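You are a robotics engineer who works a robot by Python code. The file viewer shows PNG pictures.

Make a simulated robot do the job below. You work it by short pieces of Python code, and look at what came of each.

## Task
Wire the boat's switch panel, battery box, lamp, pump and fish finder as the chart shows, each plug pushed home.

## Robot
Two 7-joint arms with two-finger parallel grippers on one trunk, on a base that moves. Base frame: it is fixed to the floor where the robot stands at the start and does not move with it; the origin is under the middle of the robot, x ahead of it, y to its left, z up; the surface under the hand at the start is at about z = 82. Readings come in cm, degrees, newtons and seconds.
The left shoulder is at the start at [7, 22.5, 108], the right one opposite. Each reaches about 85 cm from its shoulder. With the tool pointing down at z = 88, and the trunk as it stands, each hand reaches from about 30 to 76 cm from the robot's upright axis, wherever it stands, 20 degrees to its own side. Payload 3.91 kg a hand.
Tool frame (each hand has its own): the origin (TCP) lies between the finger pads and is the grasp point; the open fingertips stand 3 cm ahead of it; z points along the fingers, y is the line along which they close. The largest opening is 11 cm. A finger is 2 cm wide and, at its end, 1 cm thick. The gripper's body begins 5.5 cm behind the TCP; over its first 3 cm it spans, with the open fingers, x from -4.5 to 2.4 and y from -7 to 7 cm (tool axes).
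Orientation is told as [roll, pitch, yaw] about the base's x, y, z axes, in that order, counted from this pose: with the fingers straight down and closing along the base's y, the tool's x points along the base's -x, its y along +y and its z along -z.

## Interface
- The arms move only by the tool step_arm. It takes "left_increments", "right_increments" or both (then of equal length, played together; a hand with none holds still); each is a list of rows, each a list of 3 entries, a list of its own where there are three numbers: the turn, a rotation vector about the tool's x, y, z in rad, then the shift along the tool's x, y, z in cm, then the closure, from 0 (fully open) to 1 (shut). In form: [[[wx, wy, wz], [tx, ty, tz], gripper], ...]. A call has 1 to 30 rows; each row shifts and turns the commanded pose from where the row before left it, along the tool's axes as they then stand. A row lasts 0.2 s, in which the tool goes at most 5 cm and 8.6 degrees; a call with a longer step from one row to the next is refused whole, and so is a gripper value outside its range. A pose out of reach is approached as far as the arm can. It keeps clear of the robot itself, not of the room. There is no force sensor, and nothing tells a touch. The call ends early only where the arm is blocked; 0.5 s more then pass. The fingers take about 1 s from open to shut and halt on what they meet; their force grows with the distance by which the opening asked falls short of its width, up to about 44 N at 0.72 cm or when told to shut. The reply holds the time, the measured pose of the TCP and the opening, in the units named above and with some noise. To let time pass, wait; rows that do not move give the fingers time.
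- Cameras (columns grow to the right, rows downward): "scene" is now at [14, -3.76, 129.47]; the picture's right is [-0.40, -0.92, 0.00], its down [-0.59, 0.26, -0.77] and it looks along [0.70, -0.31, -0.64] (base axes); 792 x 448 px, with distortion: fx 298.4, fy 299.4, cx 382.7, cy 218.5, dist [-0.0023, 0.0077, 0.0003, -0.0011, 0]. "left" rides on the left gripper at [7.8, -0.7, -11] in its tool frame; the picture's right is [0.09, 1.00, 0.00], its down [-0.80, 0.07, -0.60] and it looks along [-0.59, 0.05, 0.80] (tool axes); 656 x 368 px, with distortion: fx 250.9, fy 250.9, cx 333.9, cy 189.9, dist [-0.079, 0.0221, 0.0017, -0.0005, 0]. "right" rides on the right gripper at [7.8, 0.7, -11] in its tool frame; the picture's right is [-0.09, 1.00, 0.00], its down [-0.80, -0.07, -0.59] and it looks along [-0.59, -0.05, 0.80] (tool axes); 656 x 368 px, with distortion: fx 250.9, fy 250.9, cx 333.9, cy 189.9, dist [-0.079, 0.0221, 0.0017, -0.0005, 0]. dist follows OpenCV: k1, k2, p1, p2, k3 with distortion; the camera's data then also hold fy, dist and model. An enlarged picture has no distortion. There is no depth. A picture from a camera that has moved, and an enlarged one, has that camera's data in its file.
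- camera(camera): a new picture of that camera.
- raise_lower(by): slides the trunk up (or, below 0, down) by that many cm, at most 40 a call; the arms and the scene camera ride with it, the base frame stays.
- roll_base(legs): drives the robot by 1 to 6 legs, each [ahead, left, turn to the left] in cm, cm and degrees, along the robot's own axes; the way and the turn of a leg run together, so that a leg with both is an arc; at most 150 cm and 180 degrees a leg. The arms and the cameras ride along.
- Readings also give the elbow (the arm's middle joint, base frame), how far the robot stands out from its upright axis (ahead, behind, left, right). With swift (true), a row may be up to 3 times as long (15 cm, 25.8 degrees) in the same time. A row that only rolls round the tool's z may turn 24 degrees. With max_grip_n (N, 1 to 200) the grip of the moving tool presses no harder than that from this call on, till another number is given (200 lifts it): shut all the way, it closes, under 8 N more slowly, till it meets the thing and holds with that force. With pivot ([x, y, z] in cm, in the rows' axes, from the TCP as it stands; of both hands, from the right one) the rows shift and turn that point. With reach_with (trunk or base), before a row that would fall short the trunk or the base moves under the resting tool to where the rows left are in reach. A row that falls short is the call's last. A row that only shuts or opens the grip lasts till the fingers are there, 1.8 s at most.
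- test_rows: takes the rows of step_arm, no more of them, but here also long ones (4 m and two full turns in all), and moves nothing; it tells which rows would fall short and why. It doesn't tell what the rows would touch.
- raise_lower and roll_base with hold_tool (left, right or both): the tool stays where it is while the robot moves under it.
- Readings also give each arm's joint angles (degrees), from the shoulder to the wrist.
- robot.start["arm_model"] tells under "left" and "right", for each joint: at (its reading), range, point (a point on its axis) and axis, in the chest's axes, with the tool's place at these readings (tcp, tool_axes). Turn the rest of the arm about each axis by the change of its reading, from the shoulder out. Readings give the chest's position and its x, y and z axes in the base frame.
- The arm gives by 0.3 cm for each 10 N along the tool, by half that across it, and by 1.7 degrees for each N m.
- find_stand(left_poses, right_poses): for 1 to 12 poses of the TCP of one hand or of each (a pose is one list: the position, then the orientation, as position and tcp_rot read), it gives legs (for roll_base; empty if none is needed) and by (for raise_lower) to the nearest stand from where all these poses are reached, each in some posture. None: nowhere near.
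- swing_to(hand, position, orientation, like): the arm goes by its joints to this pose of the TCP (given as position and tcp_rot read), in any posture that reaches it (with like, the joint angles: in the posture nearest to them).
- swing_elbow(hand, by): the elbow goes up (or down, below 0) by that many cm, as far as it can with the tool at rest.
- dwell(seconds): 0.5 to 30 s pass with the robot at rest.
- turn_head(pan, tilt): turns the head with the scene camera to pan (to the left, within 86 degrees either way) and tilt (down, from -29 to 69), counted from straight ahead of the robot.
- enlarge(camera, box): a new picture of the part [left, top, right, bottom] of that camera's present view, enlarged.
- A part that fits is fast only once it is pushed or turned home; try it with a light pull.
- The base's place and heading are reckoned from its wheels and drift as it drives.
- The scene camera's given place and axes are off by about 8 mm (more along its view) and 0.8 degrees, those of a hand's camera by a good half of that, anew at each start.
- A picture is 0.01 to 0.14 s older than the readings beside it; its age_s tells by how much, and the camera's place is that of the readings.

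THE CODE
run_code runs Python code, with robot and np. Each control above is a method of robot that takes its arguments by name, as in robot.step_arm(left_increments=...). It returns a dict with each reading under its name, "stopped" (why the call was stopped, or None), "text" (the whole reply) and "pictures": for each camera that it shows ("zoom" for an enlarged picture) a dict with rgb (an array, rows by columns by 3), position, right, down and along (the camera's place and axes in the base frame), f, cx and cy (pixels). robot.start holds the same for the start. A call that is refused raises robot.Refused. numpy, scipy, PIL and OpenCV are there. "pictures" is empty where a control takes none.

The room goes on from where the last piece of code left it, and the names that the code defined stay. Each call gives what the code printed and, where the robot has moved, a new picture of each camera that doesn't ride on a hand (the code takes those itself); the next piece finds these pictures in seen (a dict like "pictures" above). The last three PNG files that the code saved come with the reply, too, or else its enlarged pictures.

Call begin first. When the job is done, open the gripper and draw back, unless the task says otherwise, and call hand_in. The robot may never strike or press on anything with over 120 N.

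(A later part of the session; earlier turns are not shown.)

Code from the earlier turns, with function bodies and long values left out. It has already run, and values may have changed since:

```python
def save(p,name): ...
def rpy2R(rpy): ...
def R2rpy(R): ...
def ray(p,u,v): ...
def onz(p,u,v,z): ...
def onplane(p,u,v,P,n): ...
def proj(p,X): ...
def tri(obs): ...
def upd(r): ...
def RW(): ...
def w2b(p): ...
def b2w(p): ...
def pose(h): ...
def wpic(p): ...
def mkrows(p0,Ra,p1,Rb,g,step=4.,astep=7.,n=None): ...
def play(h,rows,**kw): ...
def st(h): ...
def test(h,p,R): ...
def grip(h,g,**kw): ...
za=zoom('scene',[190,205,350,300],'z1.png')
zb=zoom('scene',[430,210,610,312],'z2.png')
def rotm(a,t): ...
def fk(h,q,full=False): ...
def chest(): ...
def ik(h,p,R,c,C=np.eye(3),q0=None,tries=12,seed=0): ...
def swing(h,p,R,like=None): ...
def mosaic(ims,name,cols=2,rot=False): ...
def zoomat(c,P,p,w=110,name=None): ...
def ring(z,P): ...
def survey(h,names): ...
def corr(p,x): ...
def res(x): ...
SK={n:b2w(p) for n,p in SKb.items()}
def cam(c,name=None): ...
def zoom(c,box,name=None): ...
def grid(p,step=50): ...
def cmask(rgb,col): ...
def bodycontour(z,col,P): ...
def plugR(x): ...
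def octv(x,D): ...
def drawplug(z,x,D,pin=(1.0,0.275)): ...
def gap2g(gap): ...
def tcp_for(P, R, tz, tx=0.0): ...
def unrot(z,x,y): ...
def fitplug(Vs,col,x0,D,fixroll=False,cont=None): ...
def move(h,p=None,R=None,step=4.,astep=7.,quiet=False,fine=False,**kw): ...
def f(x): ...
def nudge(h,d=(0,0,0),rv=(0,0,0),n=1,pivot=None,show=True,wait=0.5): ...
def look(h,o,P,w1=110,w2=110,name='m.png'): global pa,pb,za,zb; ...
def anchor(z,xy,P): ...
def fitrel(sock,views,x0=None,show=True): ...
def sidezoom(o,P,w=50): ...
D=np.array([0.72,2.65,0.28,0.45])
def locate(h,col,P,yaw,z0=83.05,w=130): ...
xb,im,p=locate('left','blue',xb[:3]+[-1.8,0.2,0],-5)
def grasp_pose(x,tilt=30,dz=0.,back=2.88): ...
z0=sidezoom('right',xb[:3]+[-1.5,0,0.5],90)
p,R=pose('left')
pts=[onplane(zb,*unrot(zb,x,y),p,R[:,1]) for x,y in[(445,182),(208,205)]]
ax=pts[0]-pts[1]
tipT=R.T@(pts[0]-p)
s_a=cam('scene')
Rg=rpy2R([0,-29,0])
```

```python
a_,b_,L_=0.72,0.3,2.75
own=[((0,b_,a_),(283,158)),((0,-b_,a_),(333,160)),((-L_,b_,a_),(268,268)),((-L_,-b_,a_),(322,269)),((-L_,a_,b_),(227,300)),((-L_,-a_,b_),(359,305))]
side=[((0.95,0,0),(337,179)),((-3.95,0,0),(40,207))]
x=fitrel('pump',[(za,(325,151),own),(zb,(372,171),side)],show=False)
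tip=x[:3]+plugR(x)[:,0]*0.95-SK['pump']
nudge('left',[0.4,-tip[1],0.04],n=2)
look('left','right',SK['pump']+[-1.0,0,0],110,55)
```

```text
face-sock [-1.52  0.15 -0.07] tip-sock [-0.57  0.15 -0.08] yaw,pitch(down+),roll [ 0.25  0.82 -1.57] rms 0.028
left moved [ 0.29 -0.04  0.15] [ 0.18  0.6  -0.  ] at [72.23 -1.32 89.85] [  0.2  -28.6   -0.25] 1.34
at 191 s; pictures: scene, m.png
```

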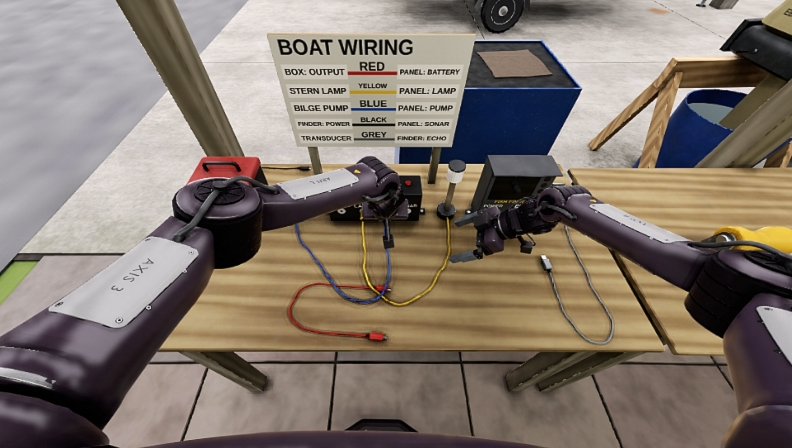

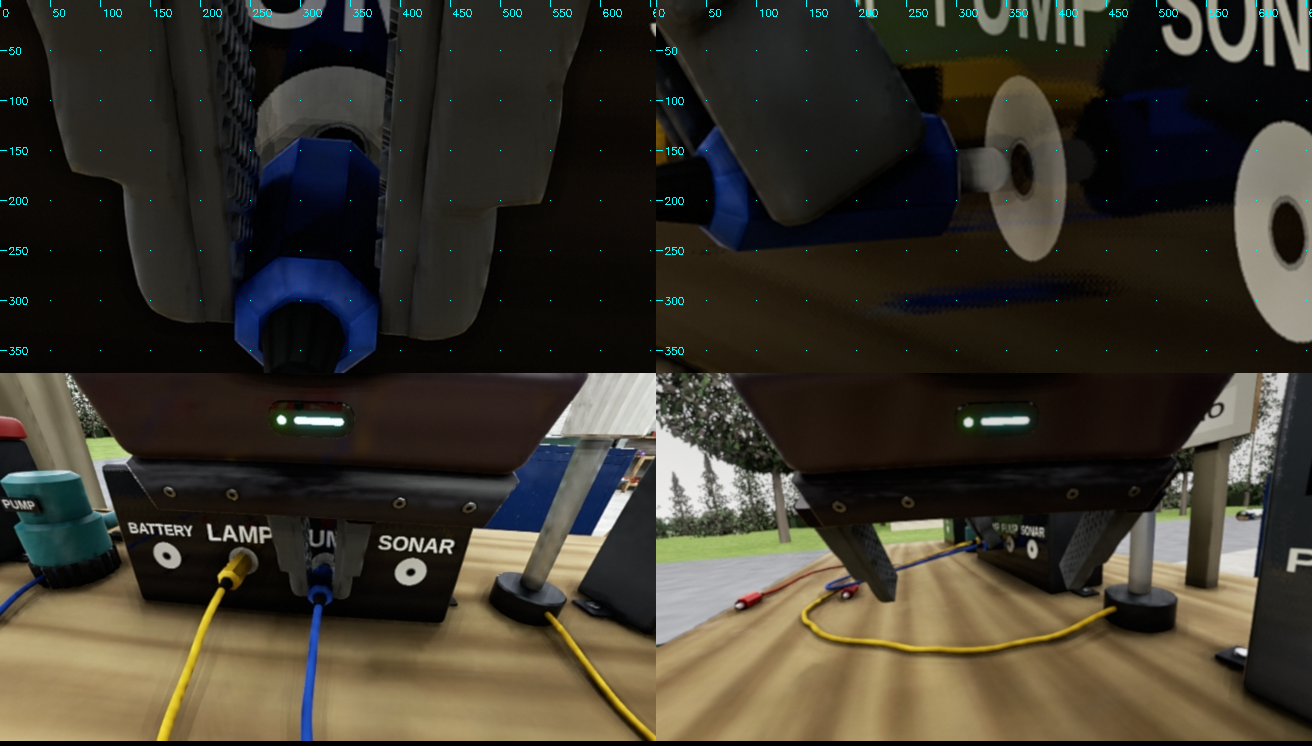

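```python
nudge('left',[0.05,-0.12,0.0],n=1)
look('left','right',SK['pump']+[-1.0,0,0],110,55)
```

```text
left moved [ 0.05 -0.07 -0.15] [-0.18  0.   -0.2 ] at [72.28 -1.39 89.7 ] [ -0.   -28.6   -0.35] 1.34
at 192 s; pictures: scene, m.png
```

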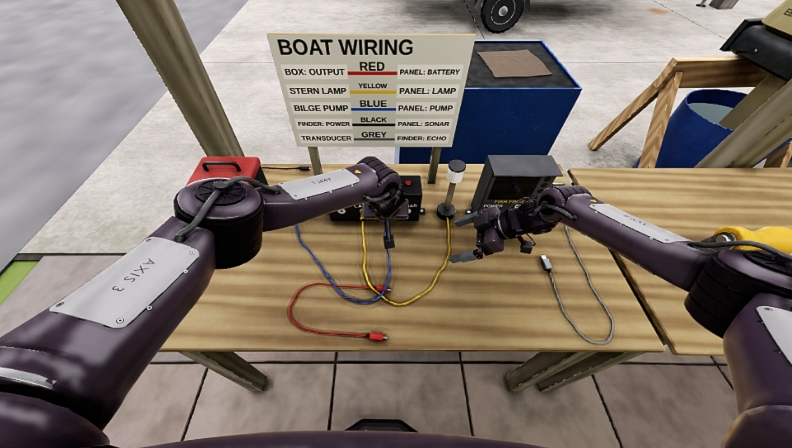

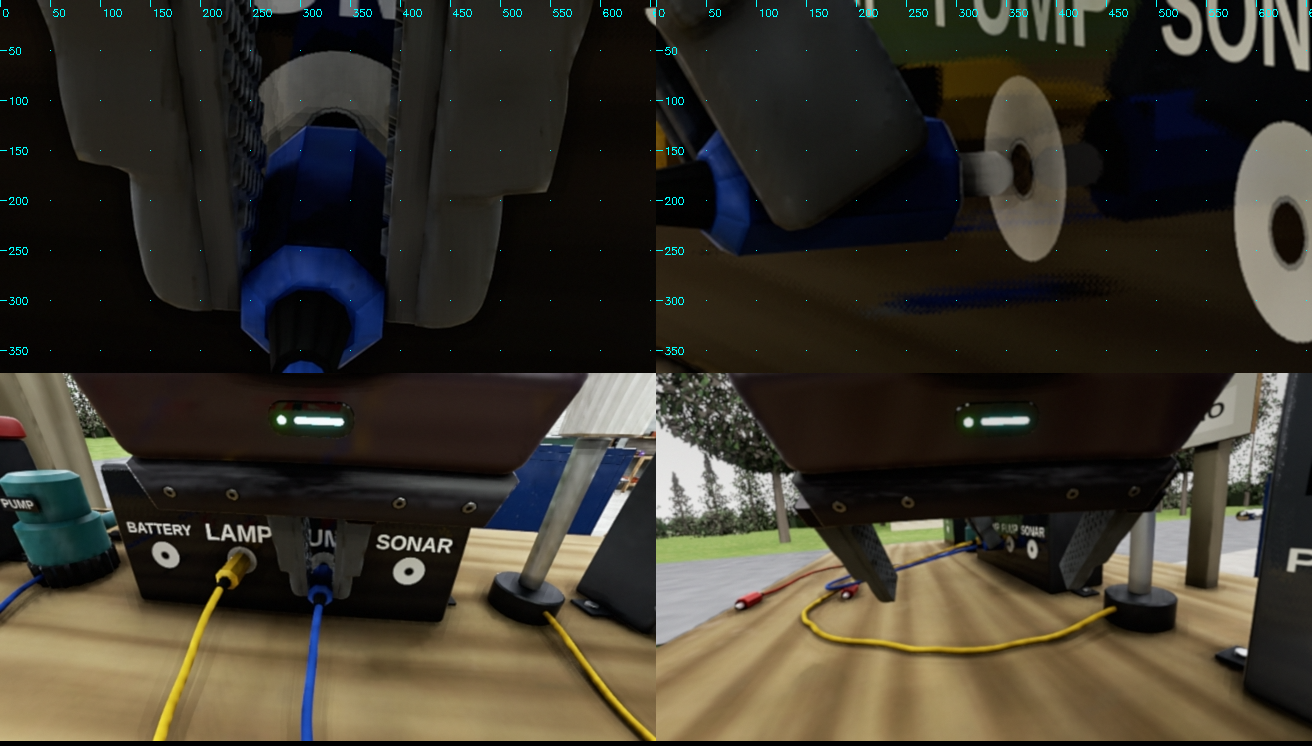

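```python
def steps(h,o,sock,ds,w=55,dirx=np.array([1.,0,0])):
    ims=[]
    for d in ds:
        nudge(h,d*dirx if np.isscalar(d) else d,n=2)
        ims.append(grid(sidezoom(o,SK[sock]+[-1.3,0,0],w)['rgb'][::-1,::-1]))
    mosaic(ims,'m.png'); return ims
steps('left','right','pump',[[0.45,0,0.03],0.45]);
```

```text
left moved [0.21 0.08 0.11] [0.09 0.3  0.25] at [72.5  -1.32 89.81] [  0.1  -28.3   -0.15] 1.34
left moved [ 0.46 -0.09  0.09] [ 0.   0.1 -0.1] at [72.96 -1.4  89.9 ] [  0.1  -28.2   -0.25] 1.34
at 194 s; pictures: scene, m.png
```

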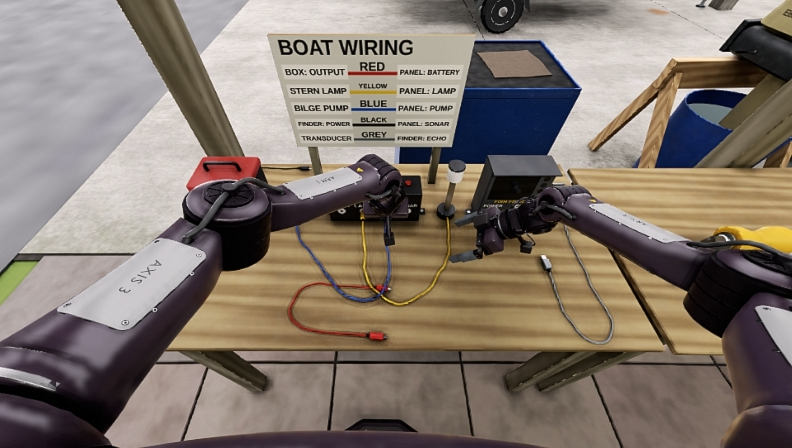

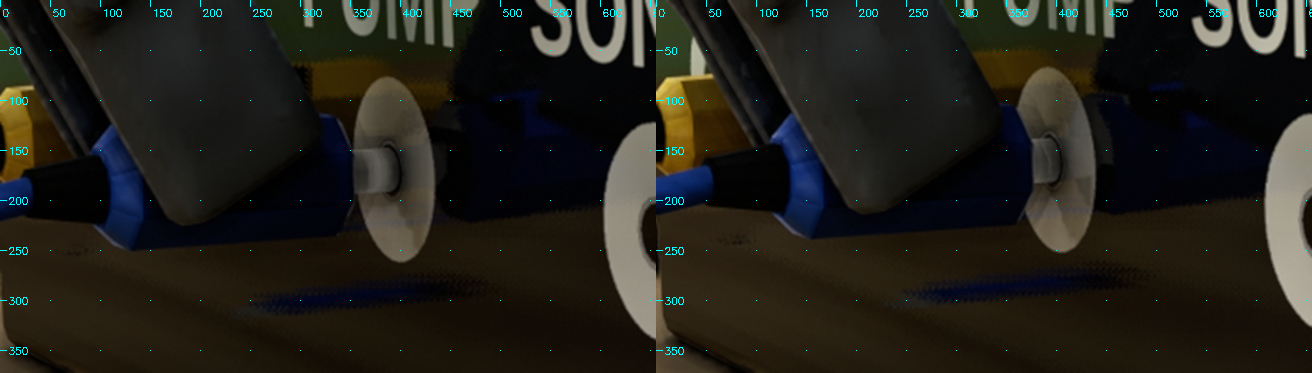

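```python
steps('left','right','pump',[0.4,0.25,0.2,0.2]);
```

```text
left moved [ 0.08  0.05 -0.06] [-0.09 -0.1   0.05] at [73.04 -1.36 89.84] [ -0.   -28.3   -0.15] 1.34
left moved [ 0.32  0.02 -0.18] [-0.   0.   0.1] at [73.36 -1.34 89.66] [ -0.   -28.3   -0.05] 1.34
left moved [0.   0.   0.01] [-0.09  0.3  -0.15] at [73.36 -1.34 89.67] [ -0.1  -28.    -0.15] 1.34
left moved [ 0.02 -0.01  0.01] [0.18 0.1  0.19] at [73.39 -1.34 89.68] [  0.1  -27.9   -0.05] 1.34
at 199 s; pictures: scene, m.png
```

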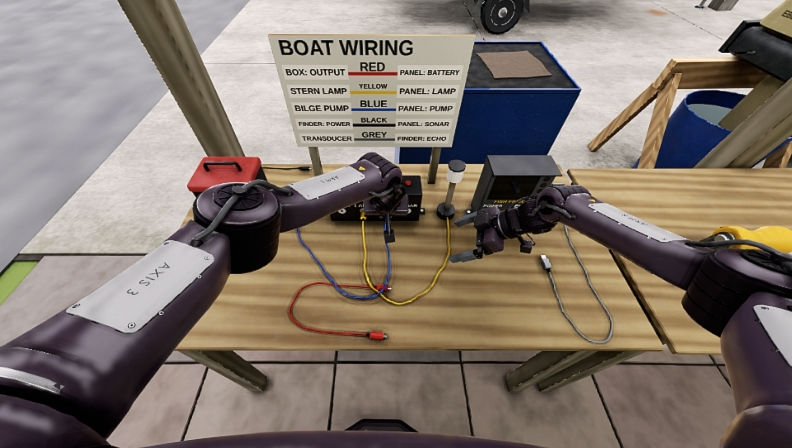

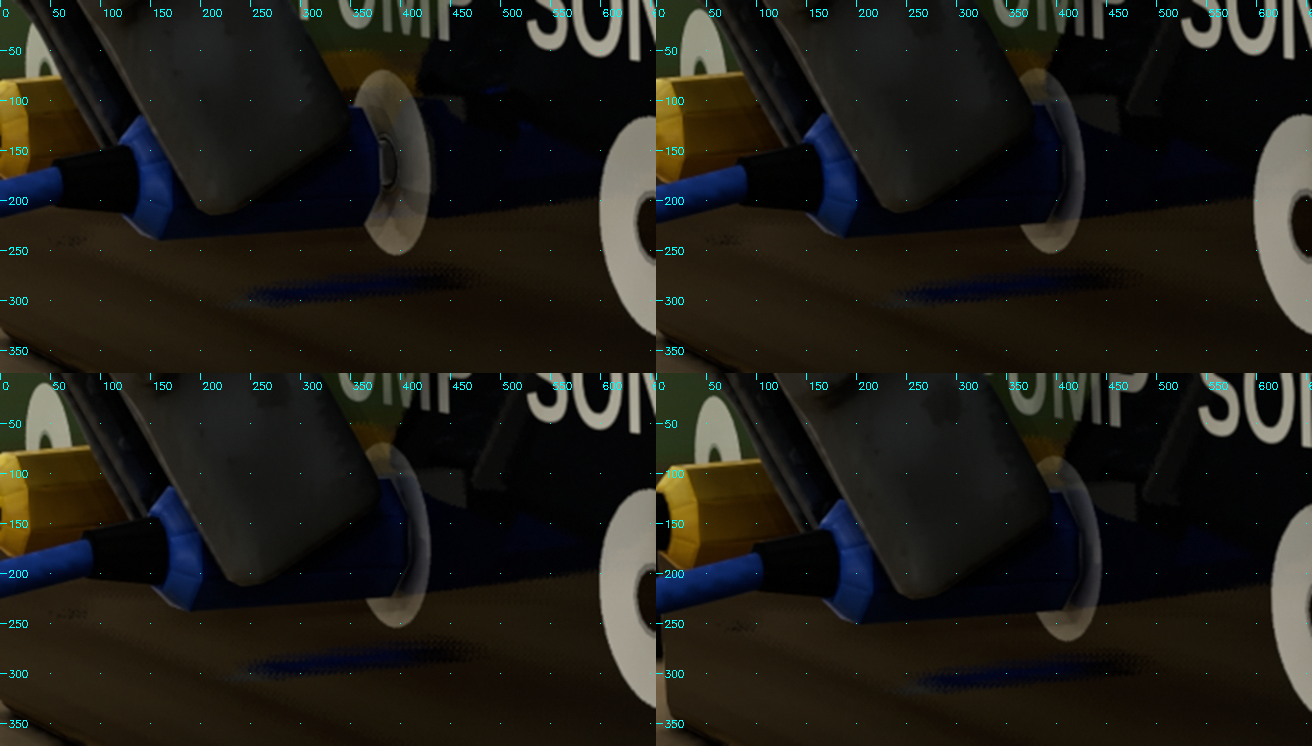

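```python
def finish(h,o,sock,over=0.75,gap=3.6):
    ims=[]
    for d in(-(over+0.15),0.55,-0.33):
        nudge(h,[d,0,0],n=2)
        ims.append(grid(sidezoom(o,SK[sock]+[-1.3,0,0],55)['rgb'][::-1,::-1]))
    grip(h,gap2g(gap)); upd(robot.dwell(seconds=0.5))
    nudge(h,[-2.5,0,4.5],n=4)
    ims.append(grid(sidezoom(o,SK[sock]+[-1.3,0,0],55)['rgb'][::-1,::-1]))
    mosaic(ims,'m.png')
finish('left','right','pump')
```

```text
left moved [-0.05  0.02 -0.06] [-0.26 -0.9  -0.04] at [73.33 -1.32 89.62] [ -0.2  -28.8    0.05] 1.34
left moved [ 0.03 -0.01  0.04] [ 0.09  0.5  -0.15] at [73.36 -1.34 89.66] [ -0.1  -28.3   -0.15] 1.34
left moved [-0.01 -0.   -0.02] [ 0.18 -0.2   0.2 ] at [73.35 -1.34 89.64] [  0.1  -28.5   -0.05] 1.34
left gap 3.57
left moved [-2.82  0.04  4.66] [-0.09 -0.1   0.05] at [70.9  -1.4  94.47] [  0.   -29.    -0.15] 3.57
at 206 s; pictures: scene, m.png
```

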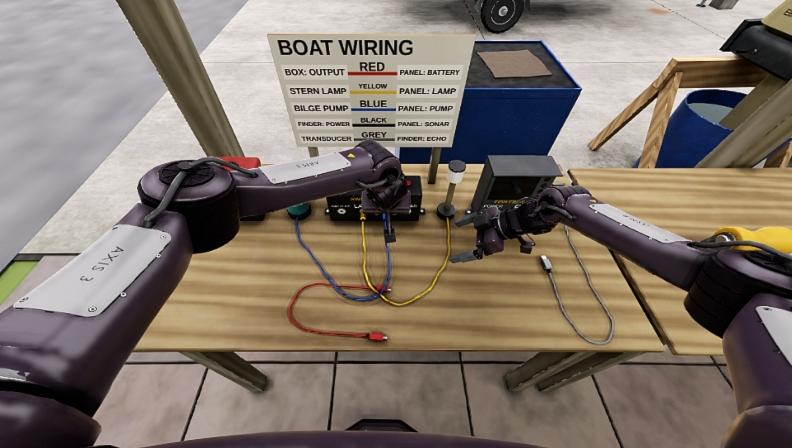

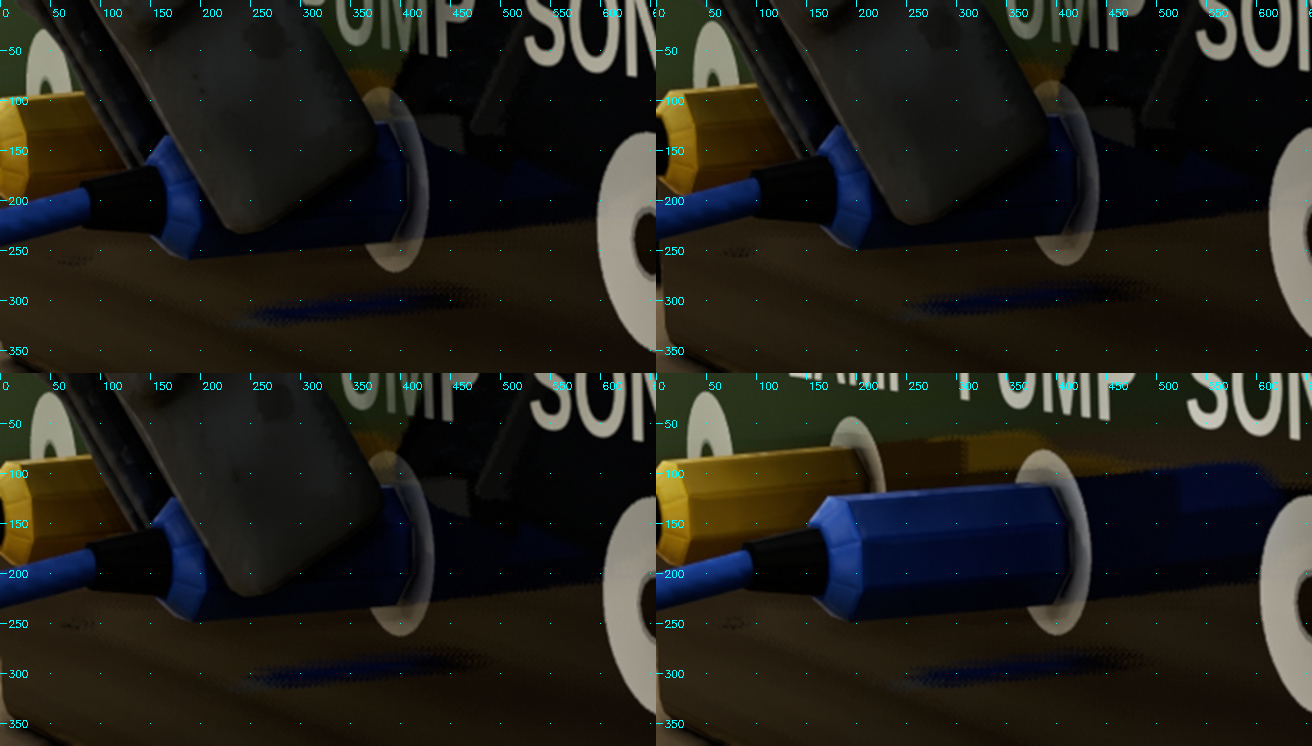

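```python
move('right',[60,-40,100],[0,-35,20],quiet=True)
move('left',[64,5,99],[0,-30,-10],quiet=True)
move('left',[52,35,100],[0,-30,-60],quiet=True)
z=zoom('scene',[270,215,490,350],'z.png')
```

```text
left [52.22 34.6  99.59] [ -0.2  -30.   -60.25] gap 3.57 j [88.7, 84.2, -108.9, 103.7, -47.1, 14.7, 51.4] el [ 18.79  52.39 132.75]
  err 0.61 0.39
at 213 s; pictures: scene, z.png
```

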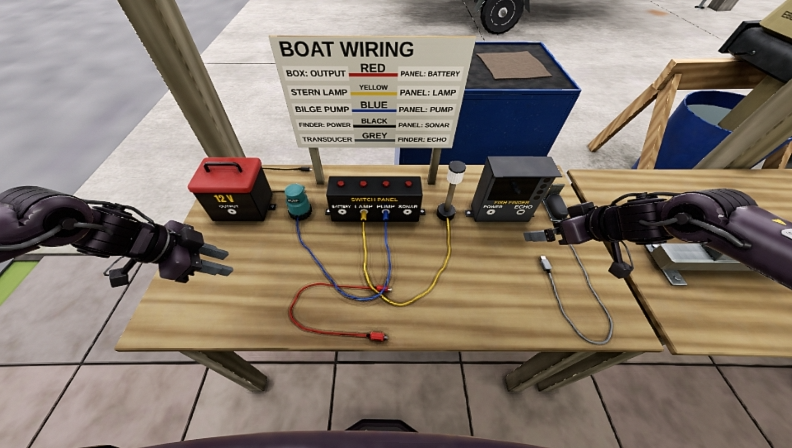

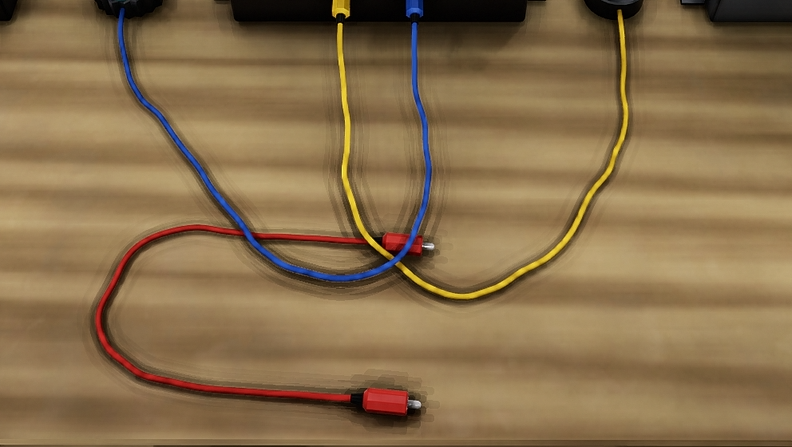

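```python
R2=onz(z,386,402,83.05); R1=onz(z,402,243,83.05); print(R1,R2)
grip('left',gap2g(4.5))
move('left',[R2[0],R2[1]+12,95],[0,-15,-90],quiet=True)
move('left',[R2[0],R2[1]+1.5,91],[0,-10,-90])
xr,im,p=locate('left','red',R2,-92,w=150)
mosaic([im,p],'m.png',rot=True)
```

```text
[55.45 -0.22 83.05] [43.42  1.07 83.05]
left gap 4.54
left [43.42  2.48 91.2 ] [  0.   -10.3  -89.95] gap 4.54 j [82.0, 25.8, -113.0, 107.2, -55.9, -12.8, 78.3] el [ 41.32  33.52 128.65]
  err 0.22 0.3
red [ 42.    -0.79  83.05 -95.69   0.     0.  ] res 1.14
at 218 s; pictures: scene, m.png
```

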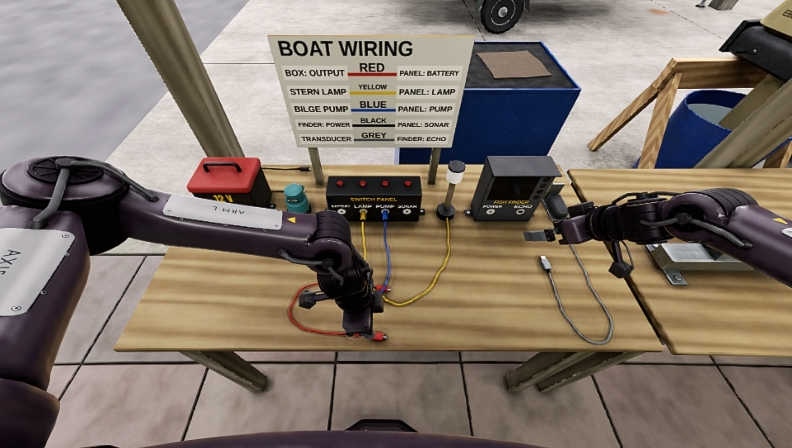

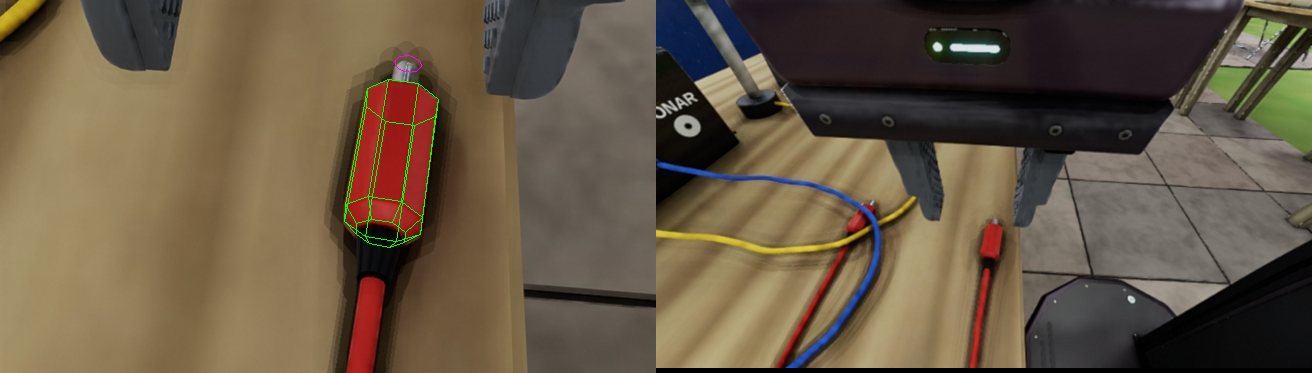

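```python
pg,Rg=grasp_pose(xr); print(pg)
move('left',pg+[0,0,2.5],Rg,quiet=True)
move('left',pg+[0,0,0.8],Rg)
pa=cam('left'); za=zoomat('left',xr[:3]+[0,1.5,0.5],pa,140)
mosaic([grid(za['rgb'][::-1,::-1]),drawplug(za,xr,D)[::-1,::-1]],'m.png')
```

```text
[42.31  2.28 85.48]
left [42.17  2.19 86.28] [  0.3  -30.2  -95.75] gap 4.54 j [72.4, 37.2, -117.0, 104.4, -30.1, -5.5, 52.4] el [ 37.29  39.05 124.57]
  err 0.17 0.34
at 222 s; pictures: scene, m.png
```

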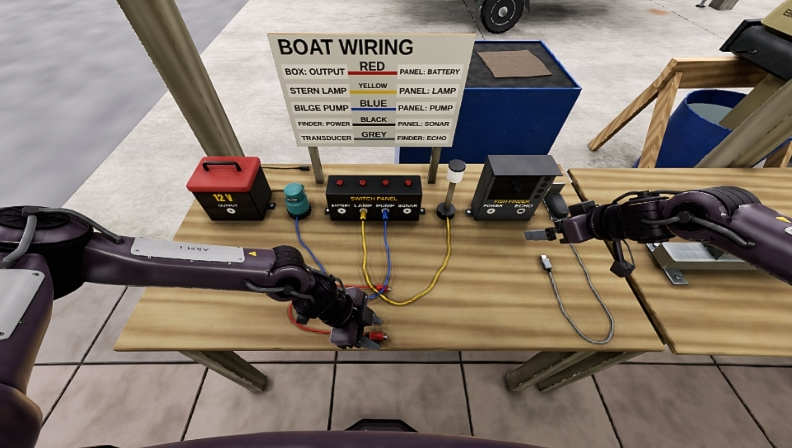

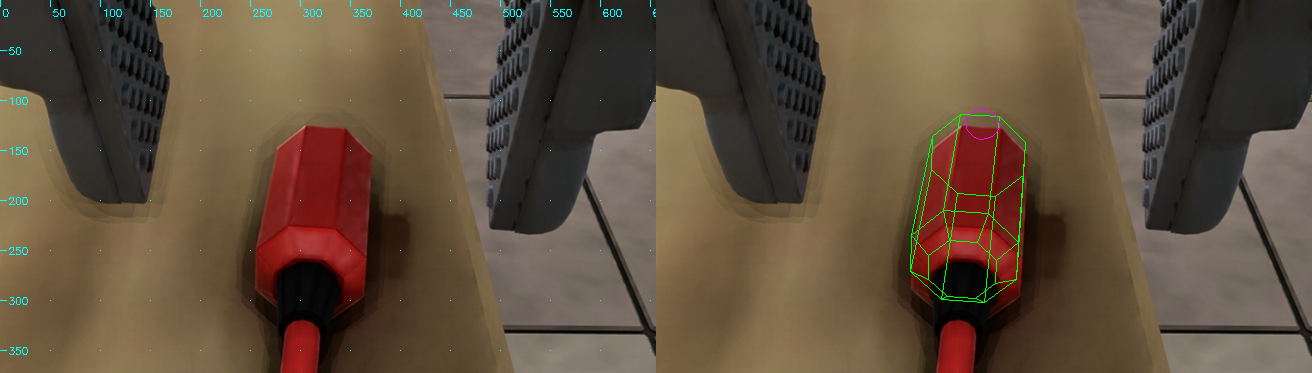

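```python
nudge('left',[0.05,0.1,-0.85],n=2)
grip('left',1.0); upd(robot.dwell(seconds=0.5)); st('left')
nudge('left',[1,0,2.5],n=3)
p,R=pose('left'); pa=cam('left'); za=zoomat('left',p+R@np.array([0,0,2.7]),pa,140)
for pp,oo in [([47,18,88],[0,-30,-70]),([52,35,87.5],[0,-30,-30])]:
    move('left',pp,oo,step=2.5,quiet=True)
mosaic([grid(za['rgb'][::-1,::-1])],'m.png',cols=1)
```

```text
left moved [ 0.05 -0.02 -0.82] [0. 0. 0.] at [42.22  2.18 85.46] [  0.3  -30.2  -95.75] 4.54
left gap 1.37
left [42.24  2.21 85.45] [  0.2  -30.1  -95.75] gap 1.37 j [71.4, 36.5, -117.1, 102.9, -29.5, -5.2, 51.6] el [ 37.37  38.91 123.75]
left moved [1.14 0.03 2.42] [0. 0. 0.] at [43.38  2.24 87.87] [  0.2  -30.1  -95.75] 1.37
at 231 s; pictures: scene, m.png
```

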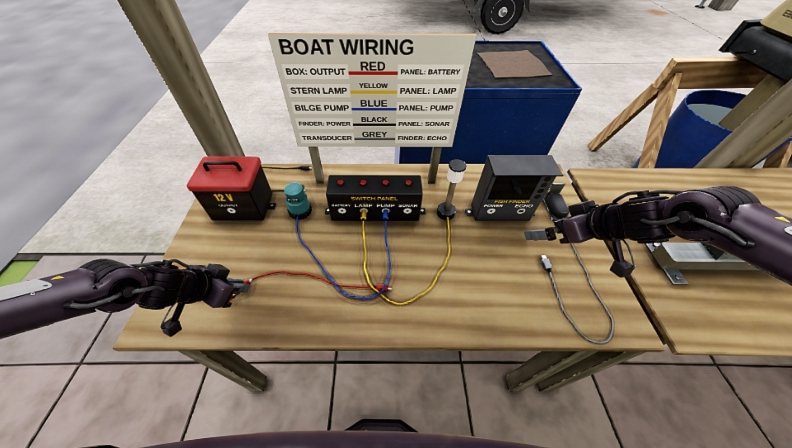

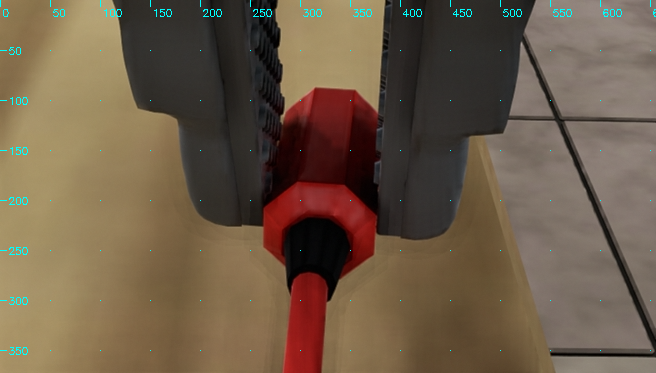

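```python
ims=[]
for pp,oo in [([55,46,87.5],[0,-30,-5]),([57,54,87.5],[0,-30,0])]:
    move('left',pp,oo,step=1.5,quiet=True)
    ims+= [zoom('scene',[170,200,440,350]),cam('left')['rgb'][::-1,::-1]]
mosaic(ims,'m.png')
```

```text
at 237 s; pictures: scene, m.png
```

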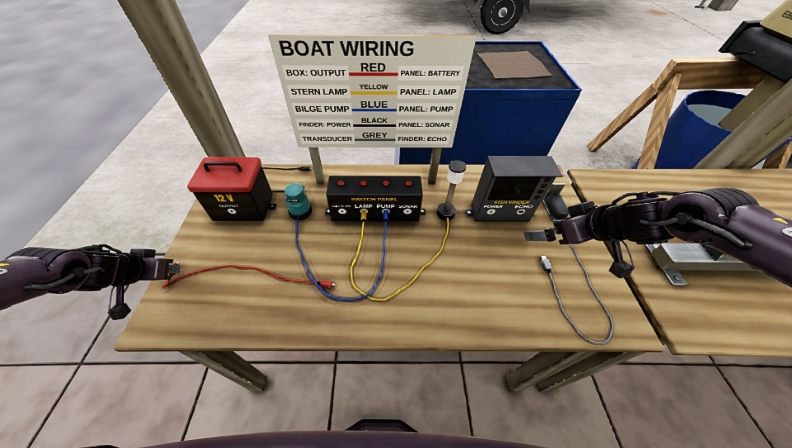

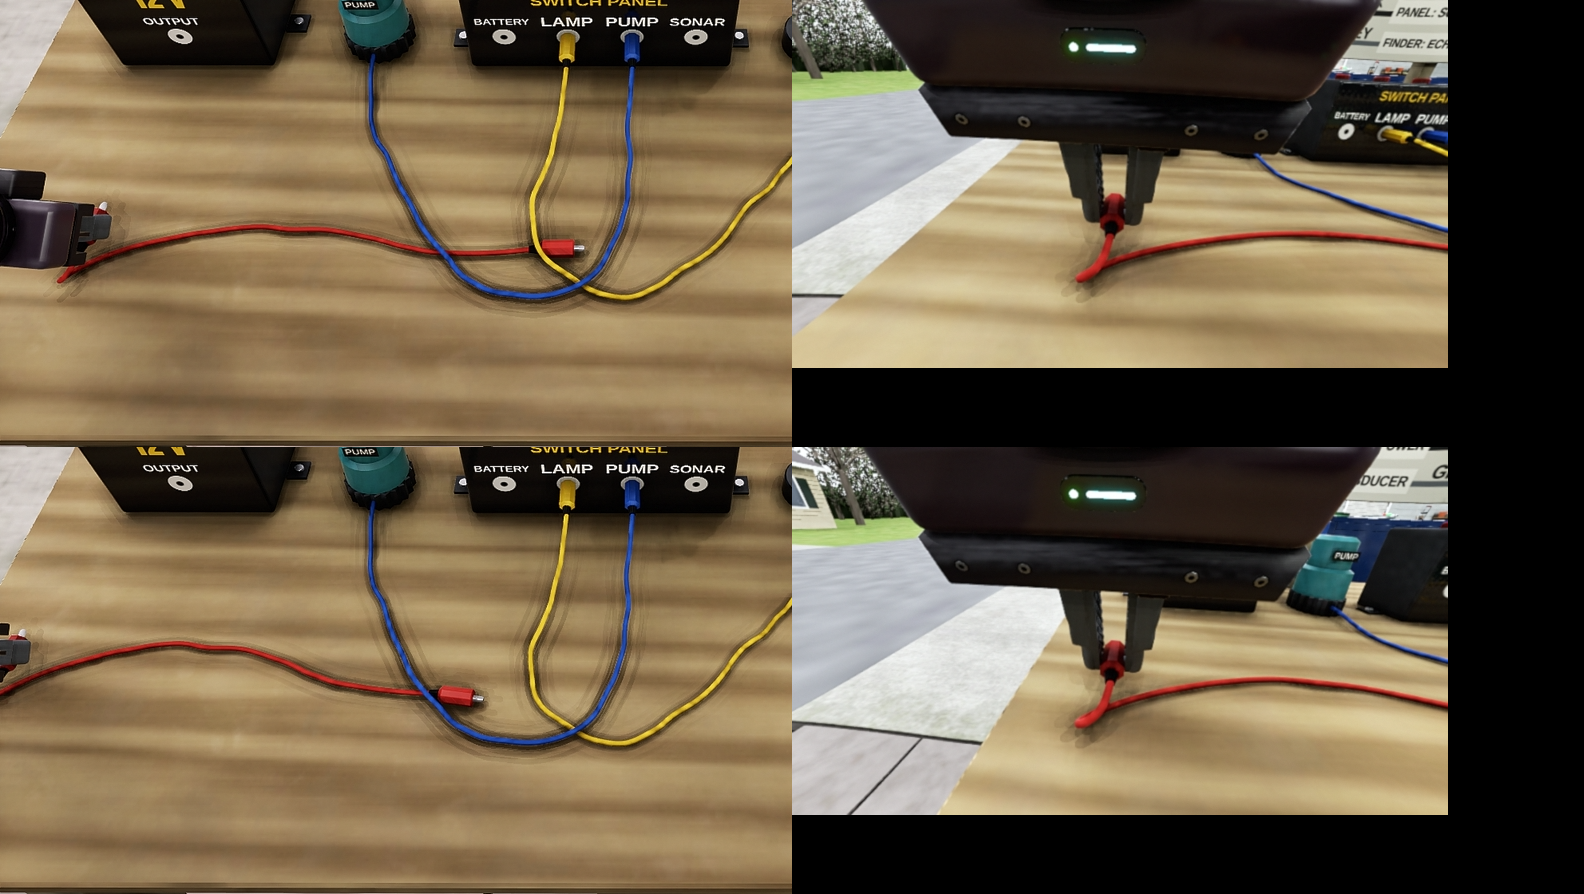

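```python
ims=[]
for pp,oo in [([56,61,87.5],[0,-30,10]),([54,69,87.5],[0,-30,25])]:
    move('left',pp,oo,step=1.2,quiet=True)
    ims+= [zoom('scene',[140,200,410,350]),cam('left')['rgb'][::-1,::-1]]
mosaic(ims,'m.png')
```

```text
at 241 s; pictures: scene, m.png
```

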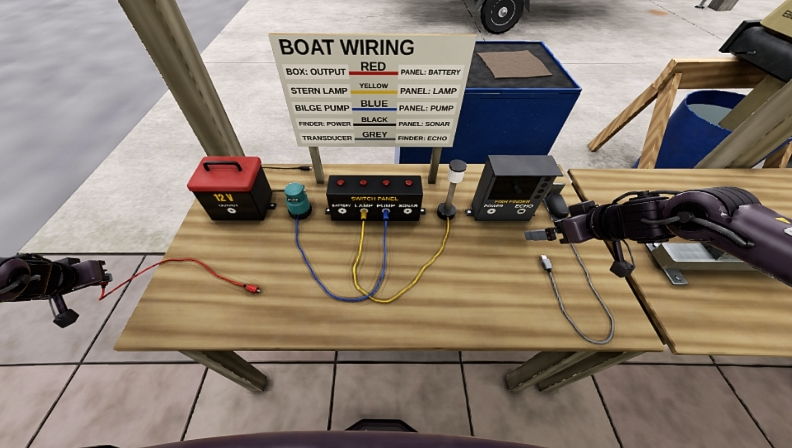

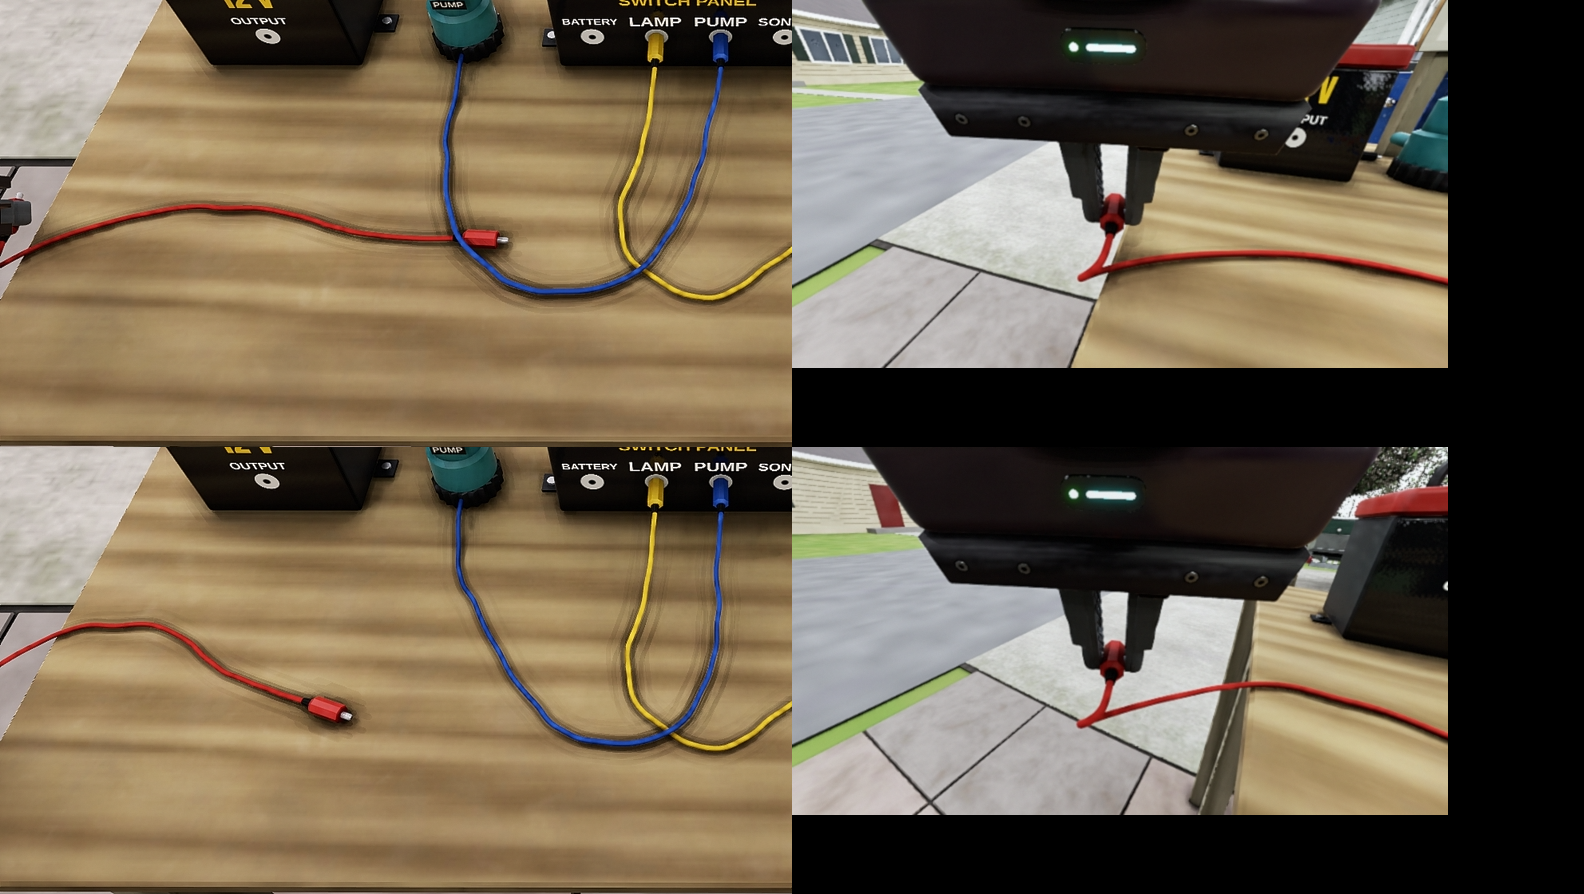

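```python
move('left',[56,62,94],[0,-30,20],step=2,quiet=True)
move('left',[62,50,96],[0,-30,5],step=2,quiet=True)
c,C=chest(); print(c)
for cz in(c[2],124,118):
  for pp,oo in [([64,20,89.5],[0,-45,72]),([63,14,90],[0,-45,72])]:
    print(cz,pp,ik('right',pp,oo,np.r_[c[:2],cz],C,q0=np.array([62,20,-88,60,-41,22,38.])))
mosaic([zoom('scene',[140,200,410,350]),cam('left')['rgb'][::-1,::-1]],'m.png')
```

```text
[  6.69   0.45 132.89]
132.89 [64, 20, 89.5] [(14.2, array([ 59.,  -9., -85.,  36., -34.,   3.,  49.]), array([ 38., -16., 118.]))]
132.89 [63, 14, 90] [(28.5, array([ 55.,   5., -77.,  54., -38.,  -4.,  45.]), array([ 38., -23., 116.]))]
124 [64, 20, 89.5] [(21.6, array([ 66.,  -1., -81.,  54., -41.,  -4.,  58.]), array([ 41., -20., 112.]))]
124 [63, 14, 90] [(34.1, array([ 64.,  11., -79.,  68., -43.,  -5.,  59.]), array([ 40., -26., 111.]))]
118 [64, 20, 89.5] [(24.1, array([ 74.,   1., -83.,  61., -44.,  -2.,  68.]), array([ 42., -21., 110.]))]
118 [63, 14, 90] [(36.2, array([ 73.,  13., -82.,  74., -46.,  -3.,  69.]), array([ 41., -28., 110.]))]
at 246 s; pictures: scene, m.png
```

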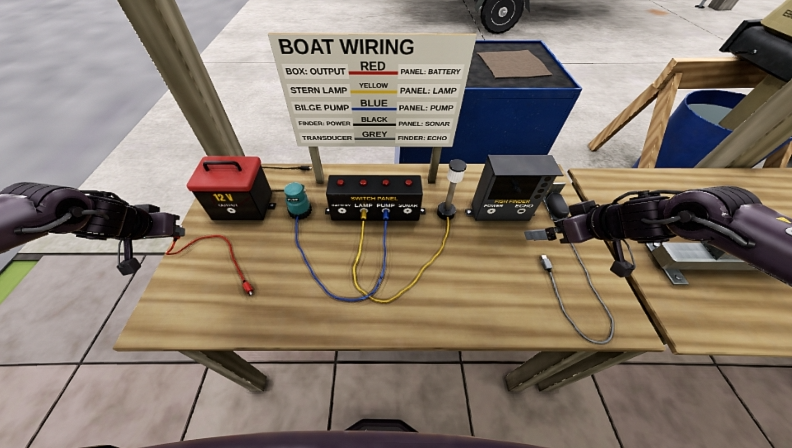

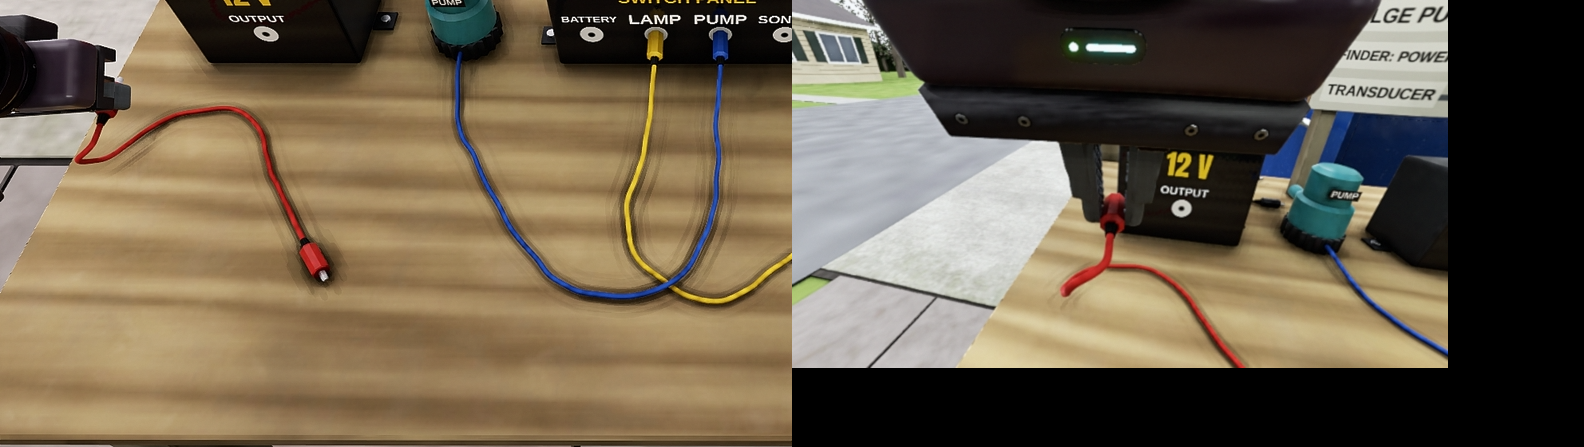

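```python
move('right',[60,-15,100],[0,-40,55],quiet=True); grip('right',0.)
move('right',[62,12,96],[0,-45,72],quiet=True)
move('right',[64,19,90.5],[0,-45,70])
Rg=rpy2R([0,-29.5,0])
move('left',SK['out']+[-4,0,1.5]-Rg@tipT,Rg,step=2.5,quiet=True)
move('left',SK['out']+[-1.2,0,0]-Rg@tipT,Rg,step=1)
look('left','right',SK['out']+[-1.2,0,0],120,70)
```

```text
right gap 10.99
right [64.07 19.06 90.61] [ -0.2  -45.    70.25] gap 10.99 j [59.9, -3.4, -85.6, 45.7, -32.6, -0.6, 53.4] el [ 39.   -18.82 118.77]
  err 0.14 0.18
left [71.36 43.84 89.74] [ -0.4  -29.9   -0.05] gap 1.37 j [73.2, 52.3, -104.9, 58.8, -30.7, -0.4, 101.2] el [ 32.68  45.36 126.89]
  err 0.23 0.59
at 258 s; pictures: scene, m.png
```

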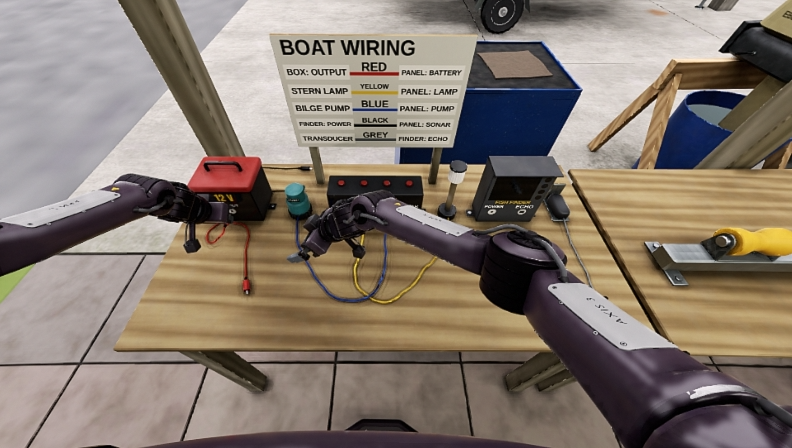

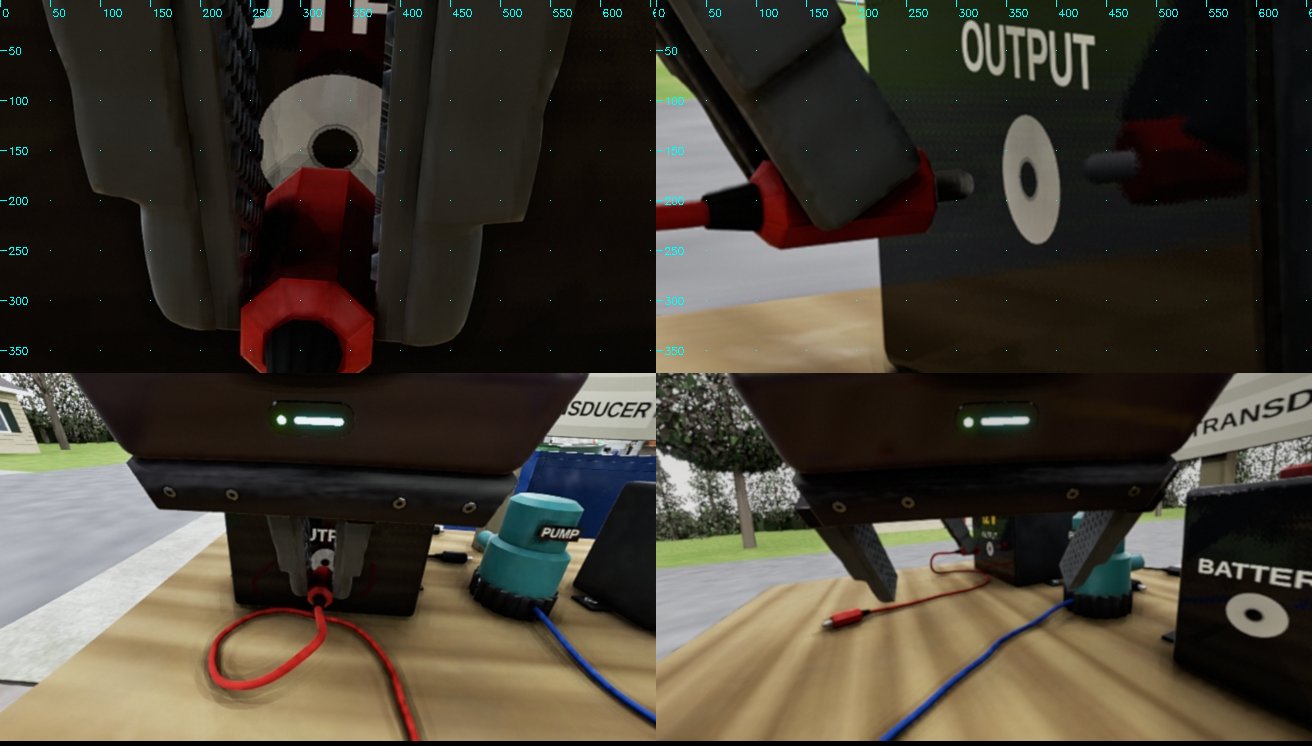

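```python
move('left',[62,42,95],[0,-35,0],step=2.5,quiet=True)
test('left',[57,38,136],[0,-85,0])
move('left',[58,38,115],[0,-65,0],step=2.,quiet=True)
a=cam('scene')
move('left',[57,36,128],[0,-80,0],step=1.5,quiet=True)
b=cam('scene'); st('left')
mosaic([a,b],'m.png')
```

```text
every row is in reach
left [ 56.98  36.1  128.18] [ -0.4  -80.     0.15] gap 1.37 j [93.2, 110.0, -93.0, 138.5, -11.6, -28.8, 94.6] el [  5.55  51.69 132.5 ]
at 267 s; pictures: scene, m.png
```

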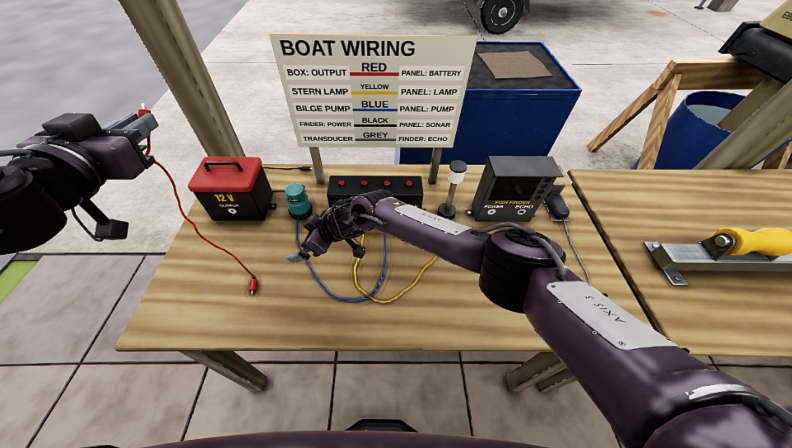

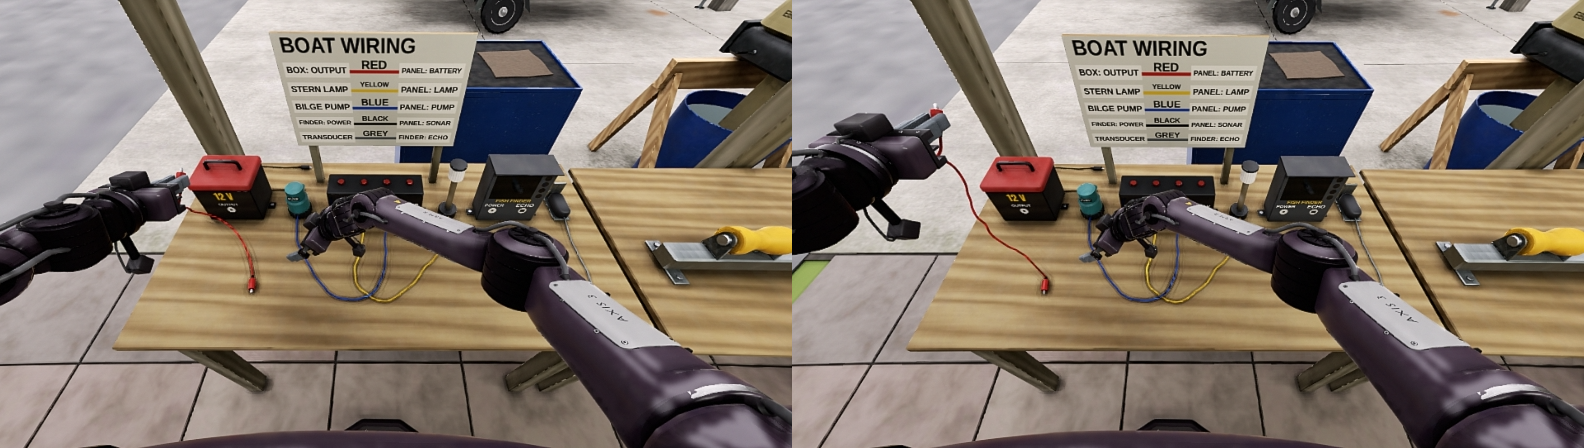

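```python
move('left',[59,35,134],[0,-85,0],step=1.0,quiet=True)
a=cam('scene')
move('left',[59,35,141],[0,-88,0],step=1.0,quiet=True)
upd(robot.dwell(seconds=3))
b=cam('right'); st('left')
mosaic([a,b['rgb'][::-1,::-1]],'m.png')
```

```text
left [ 58.99  34.78 141.04] [  1.8  -87.9   -1.85] gap 1.37 j [101.7, 99.8, -75.2, 133.7, -32.8, -29.5, 109.8] el [ 10.81  52.8  132.85]
at 278 s; pictures: scene, m.png
```

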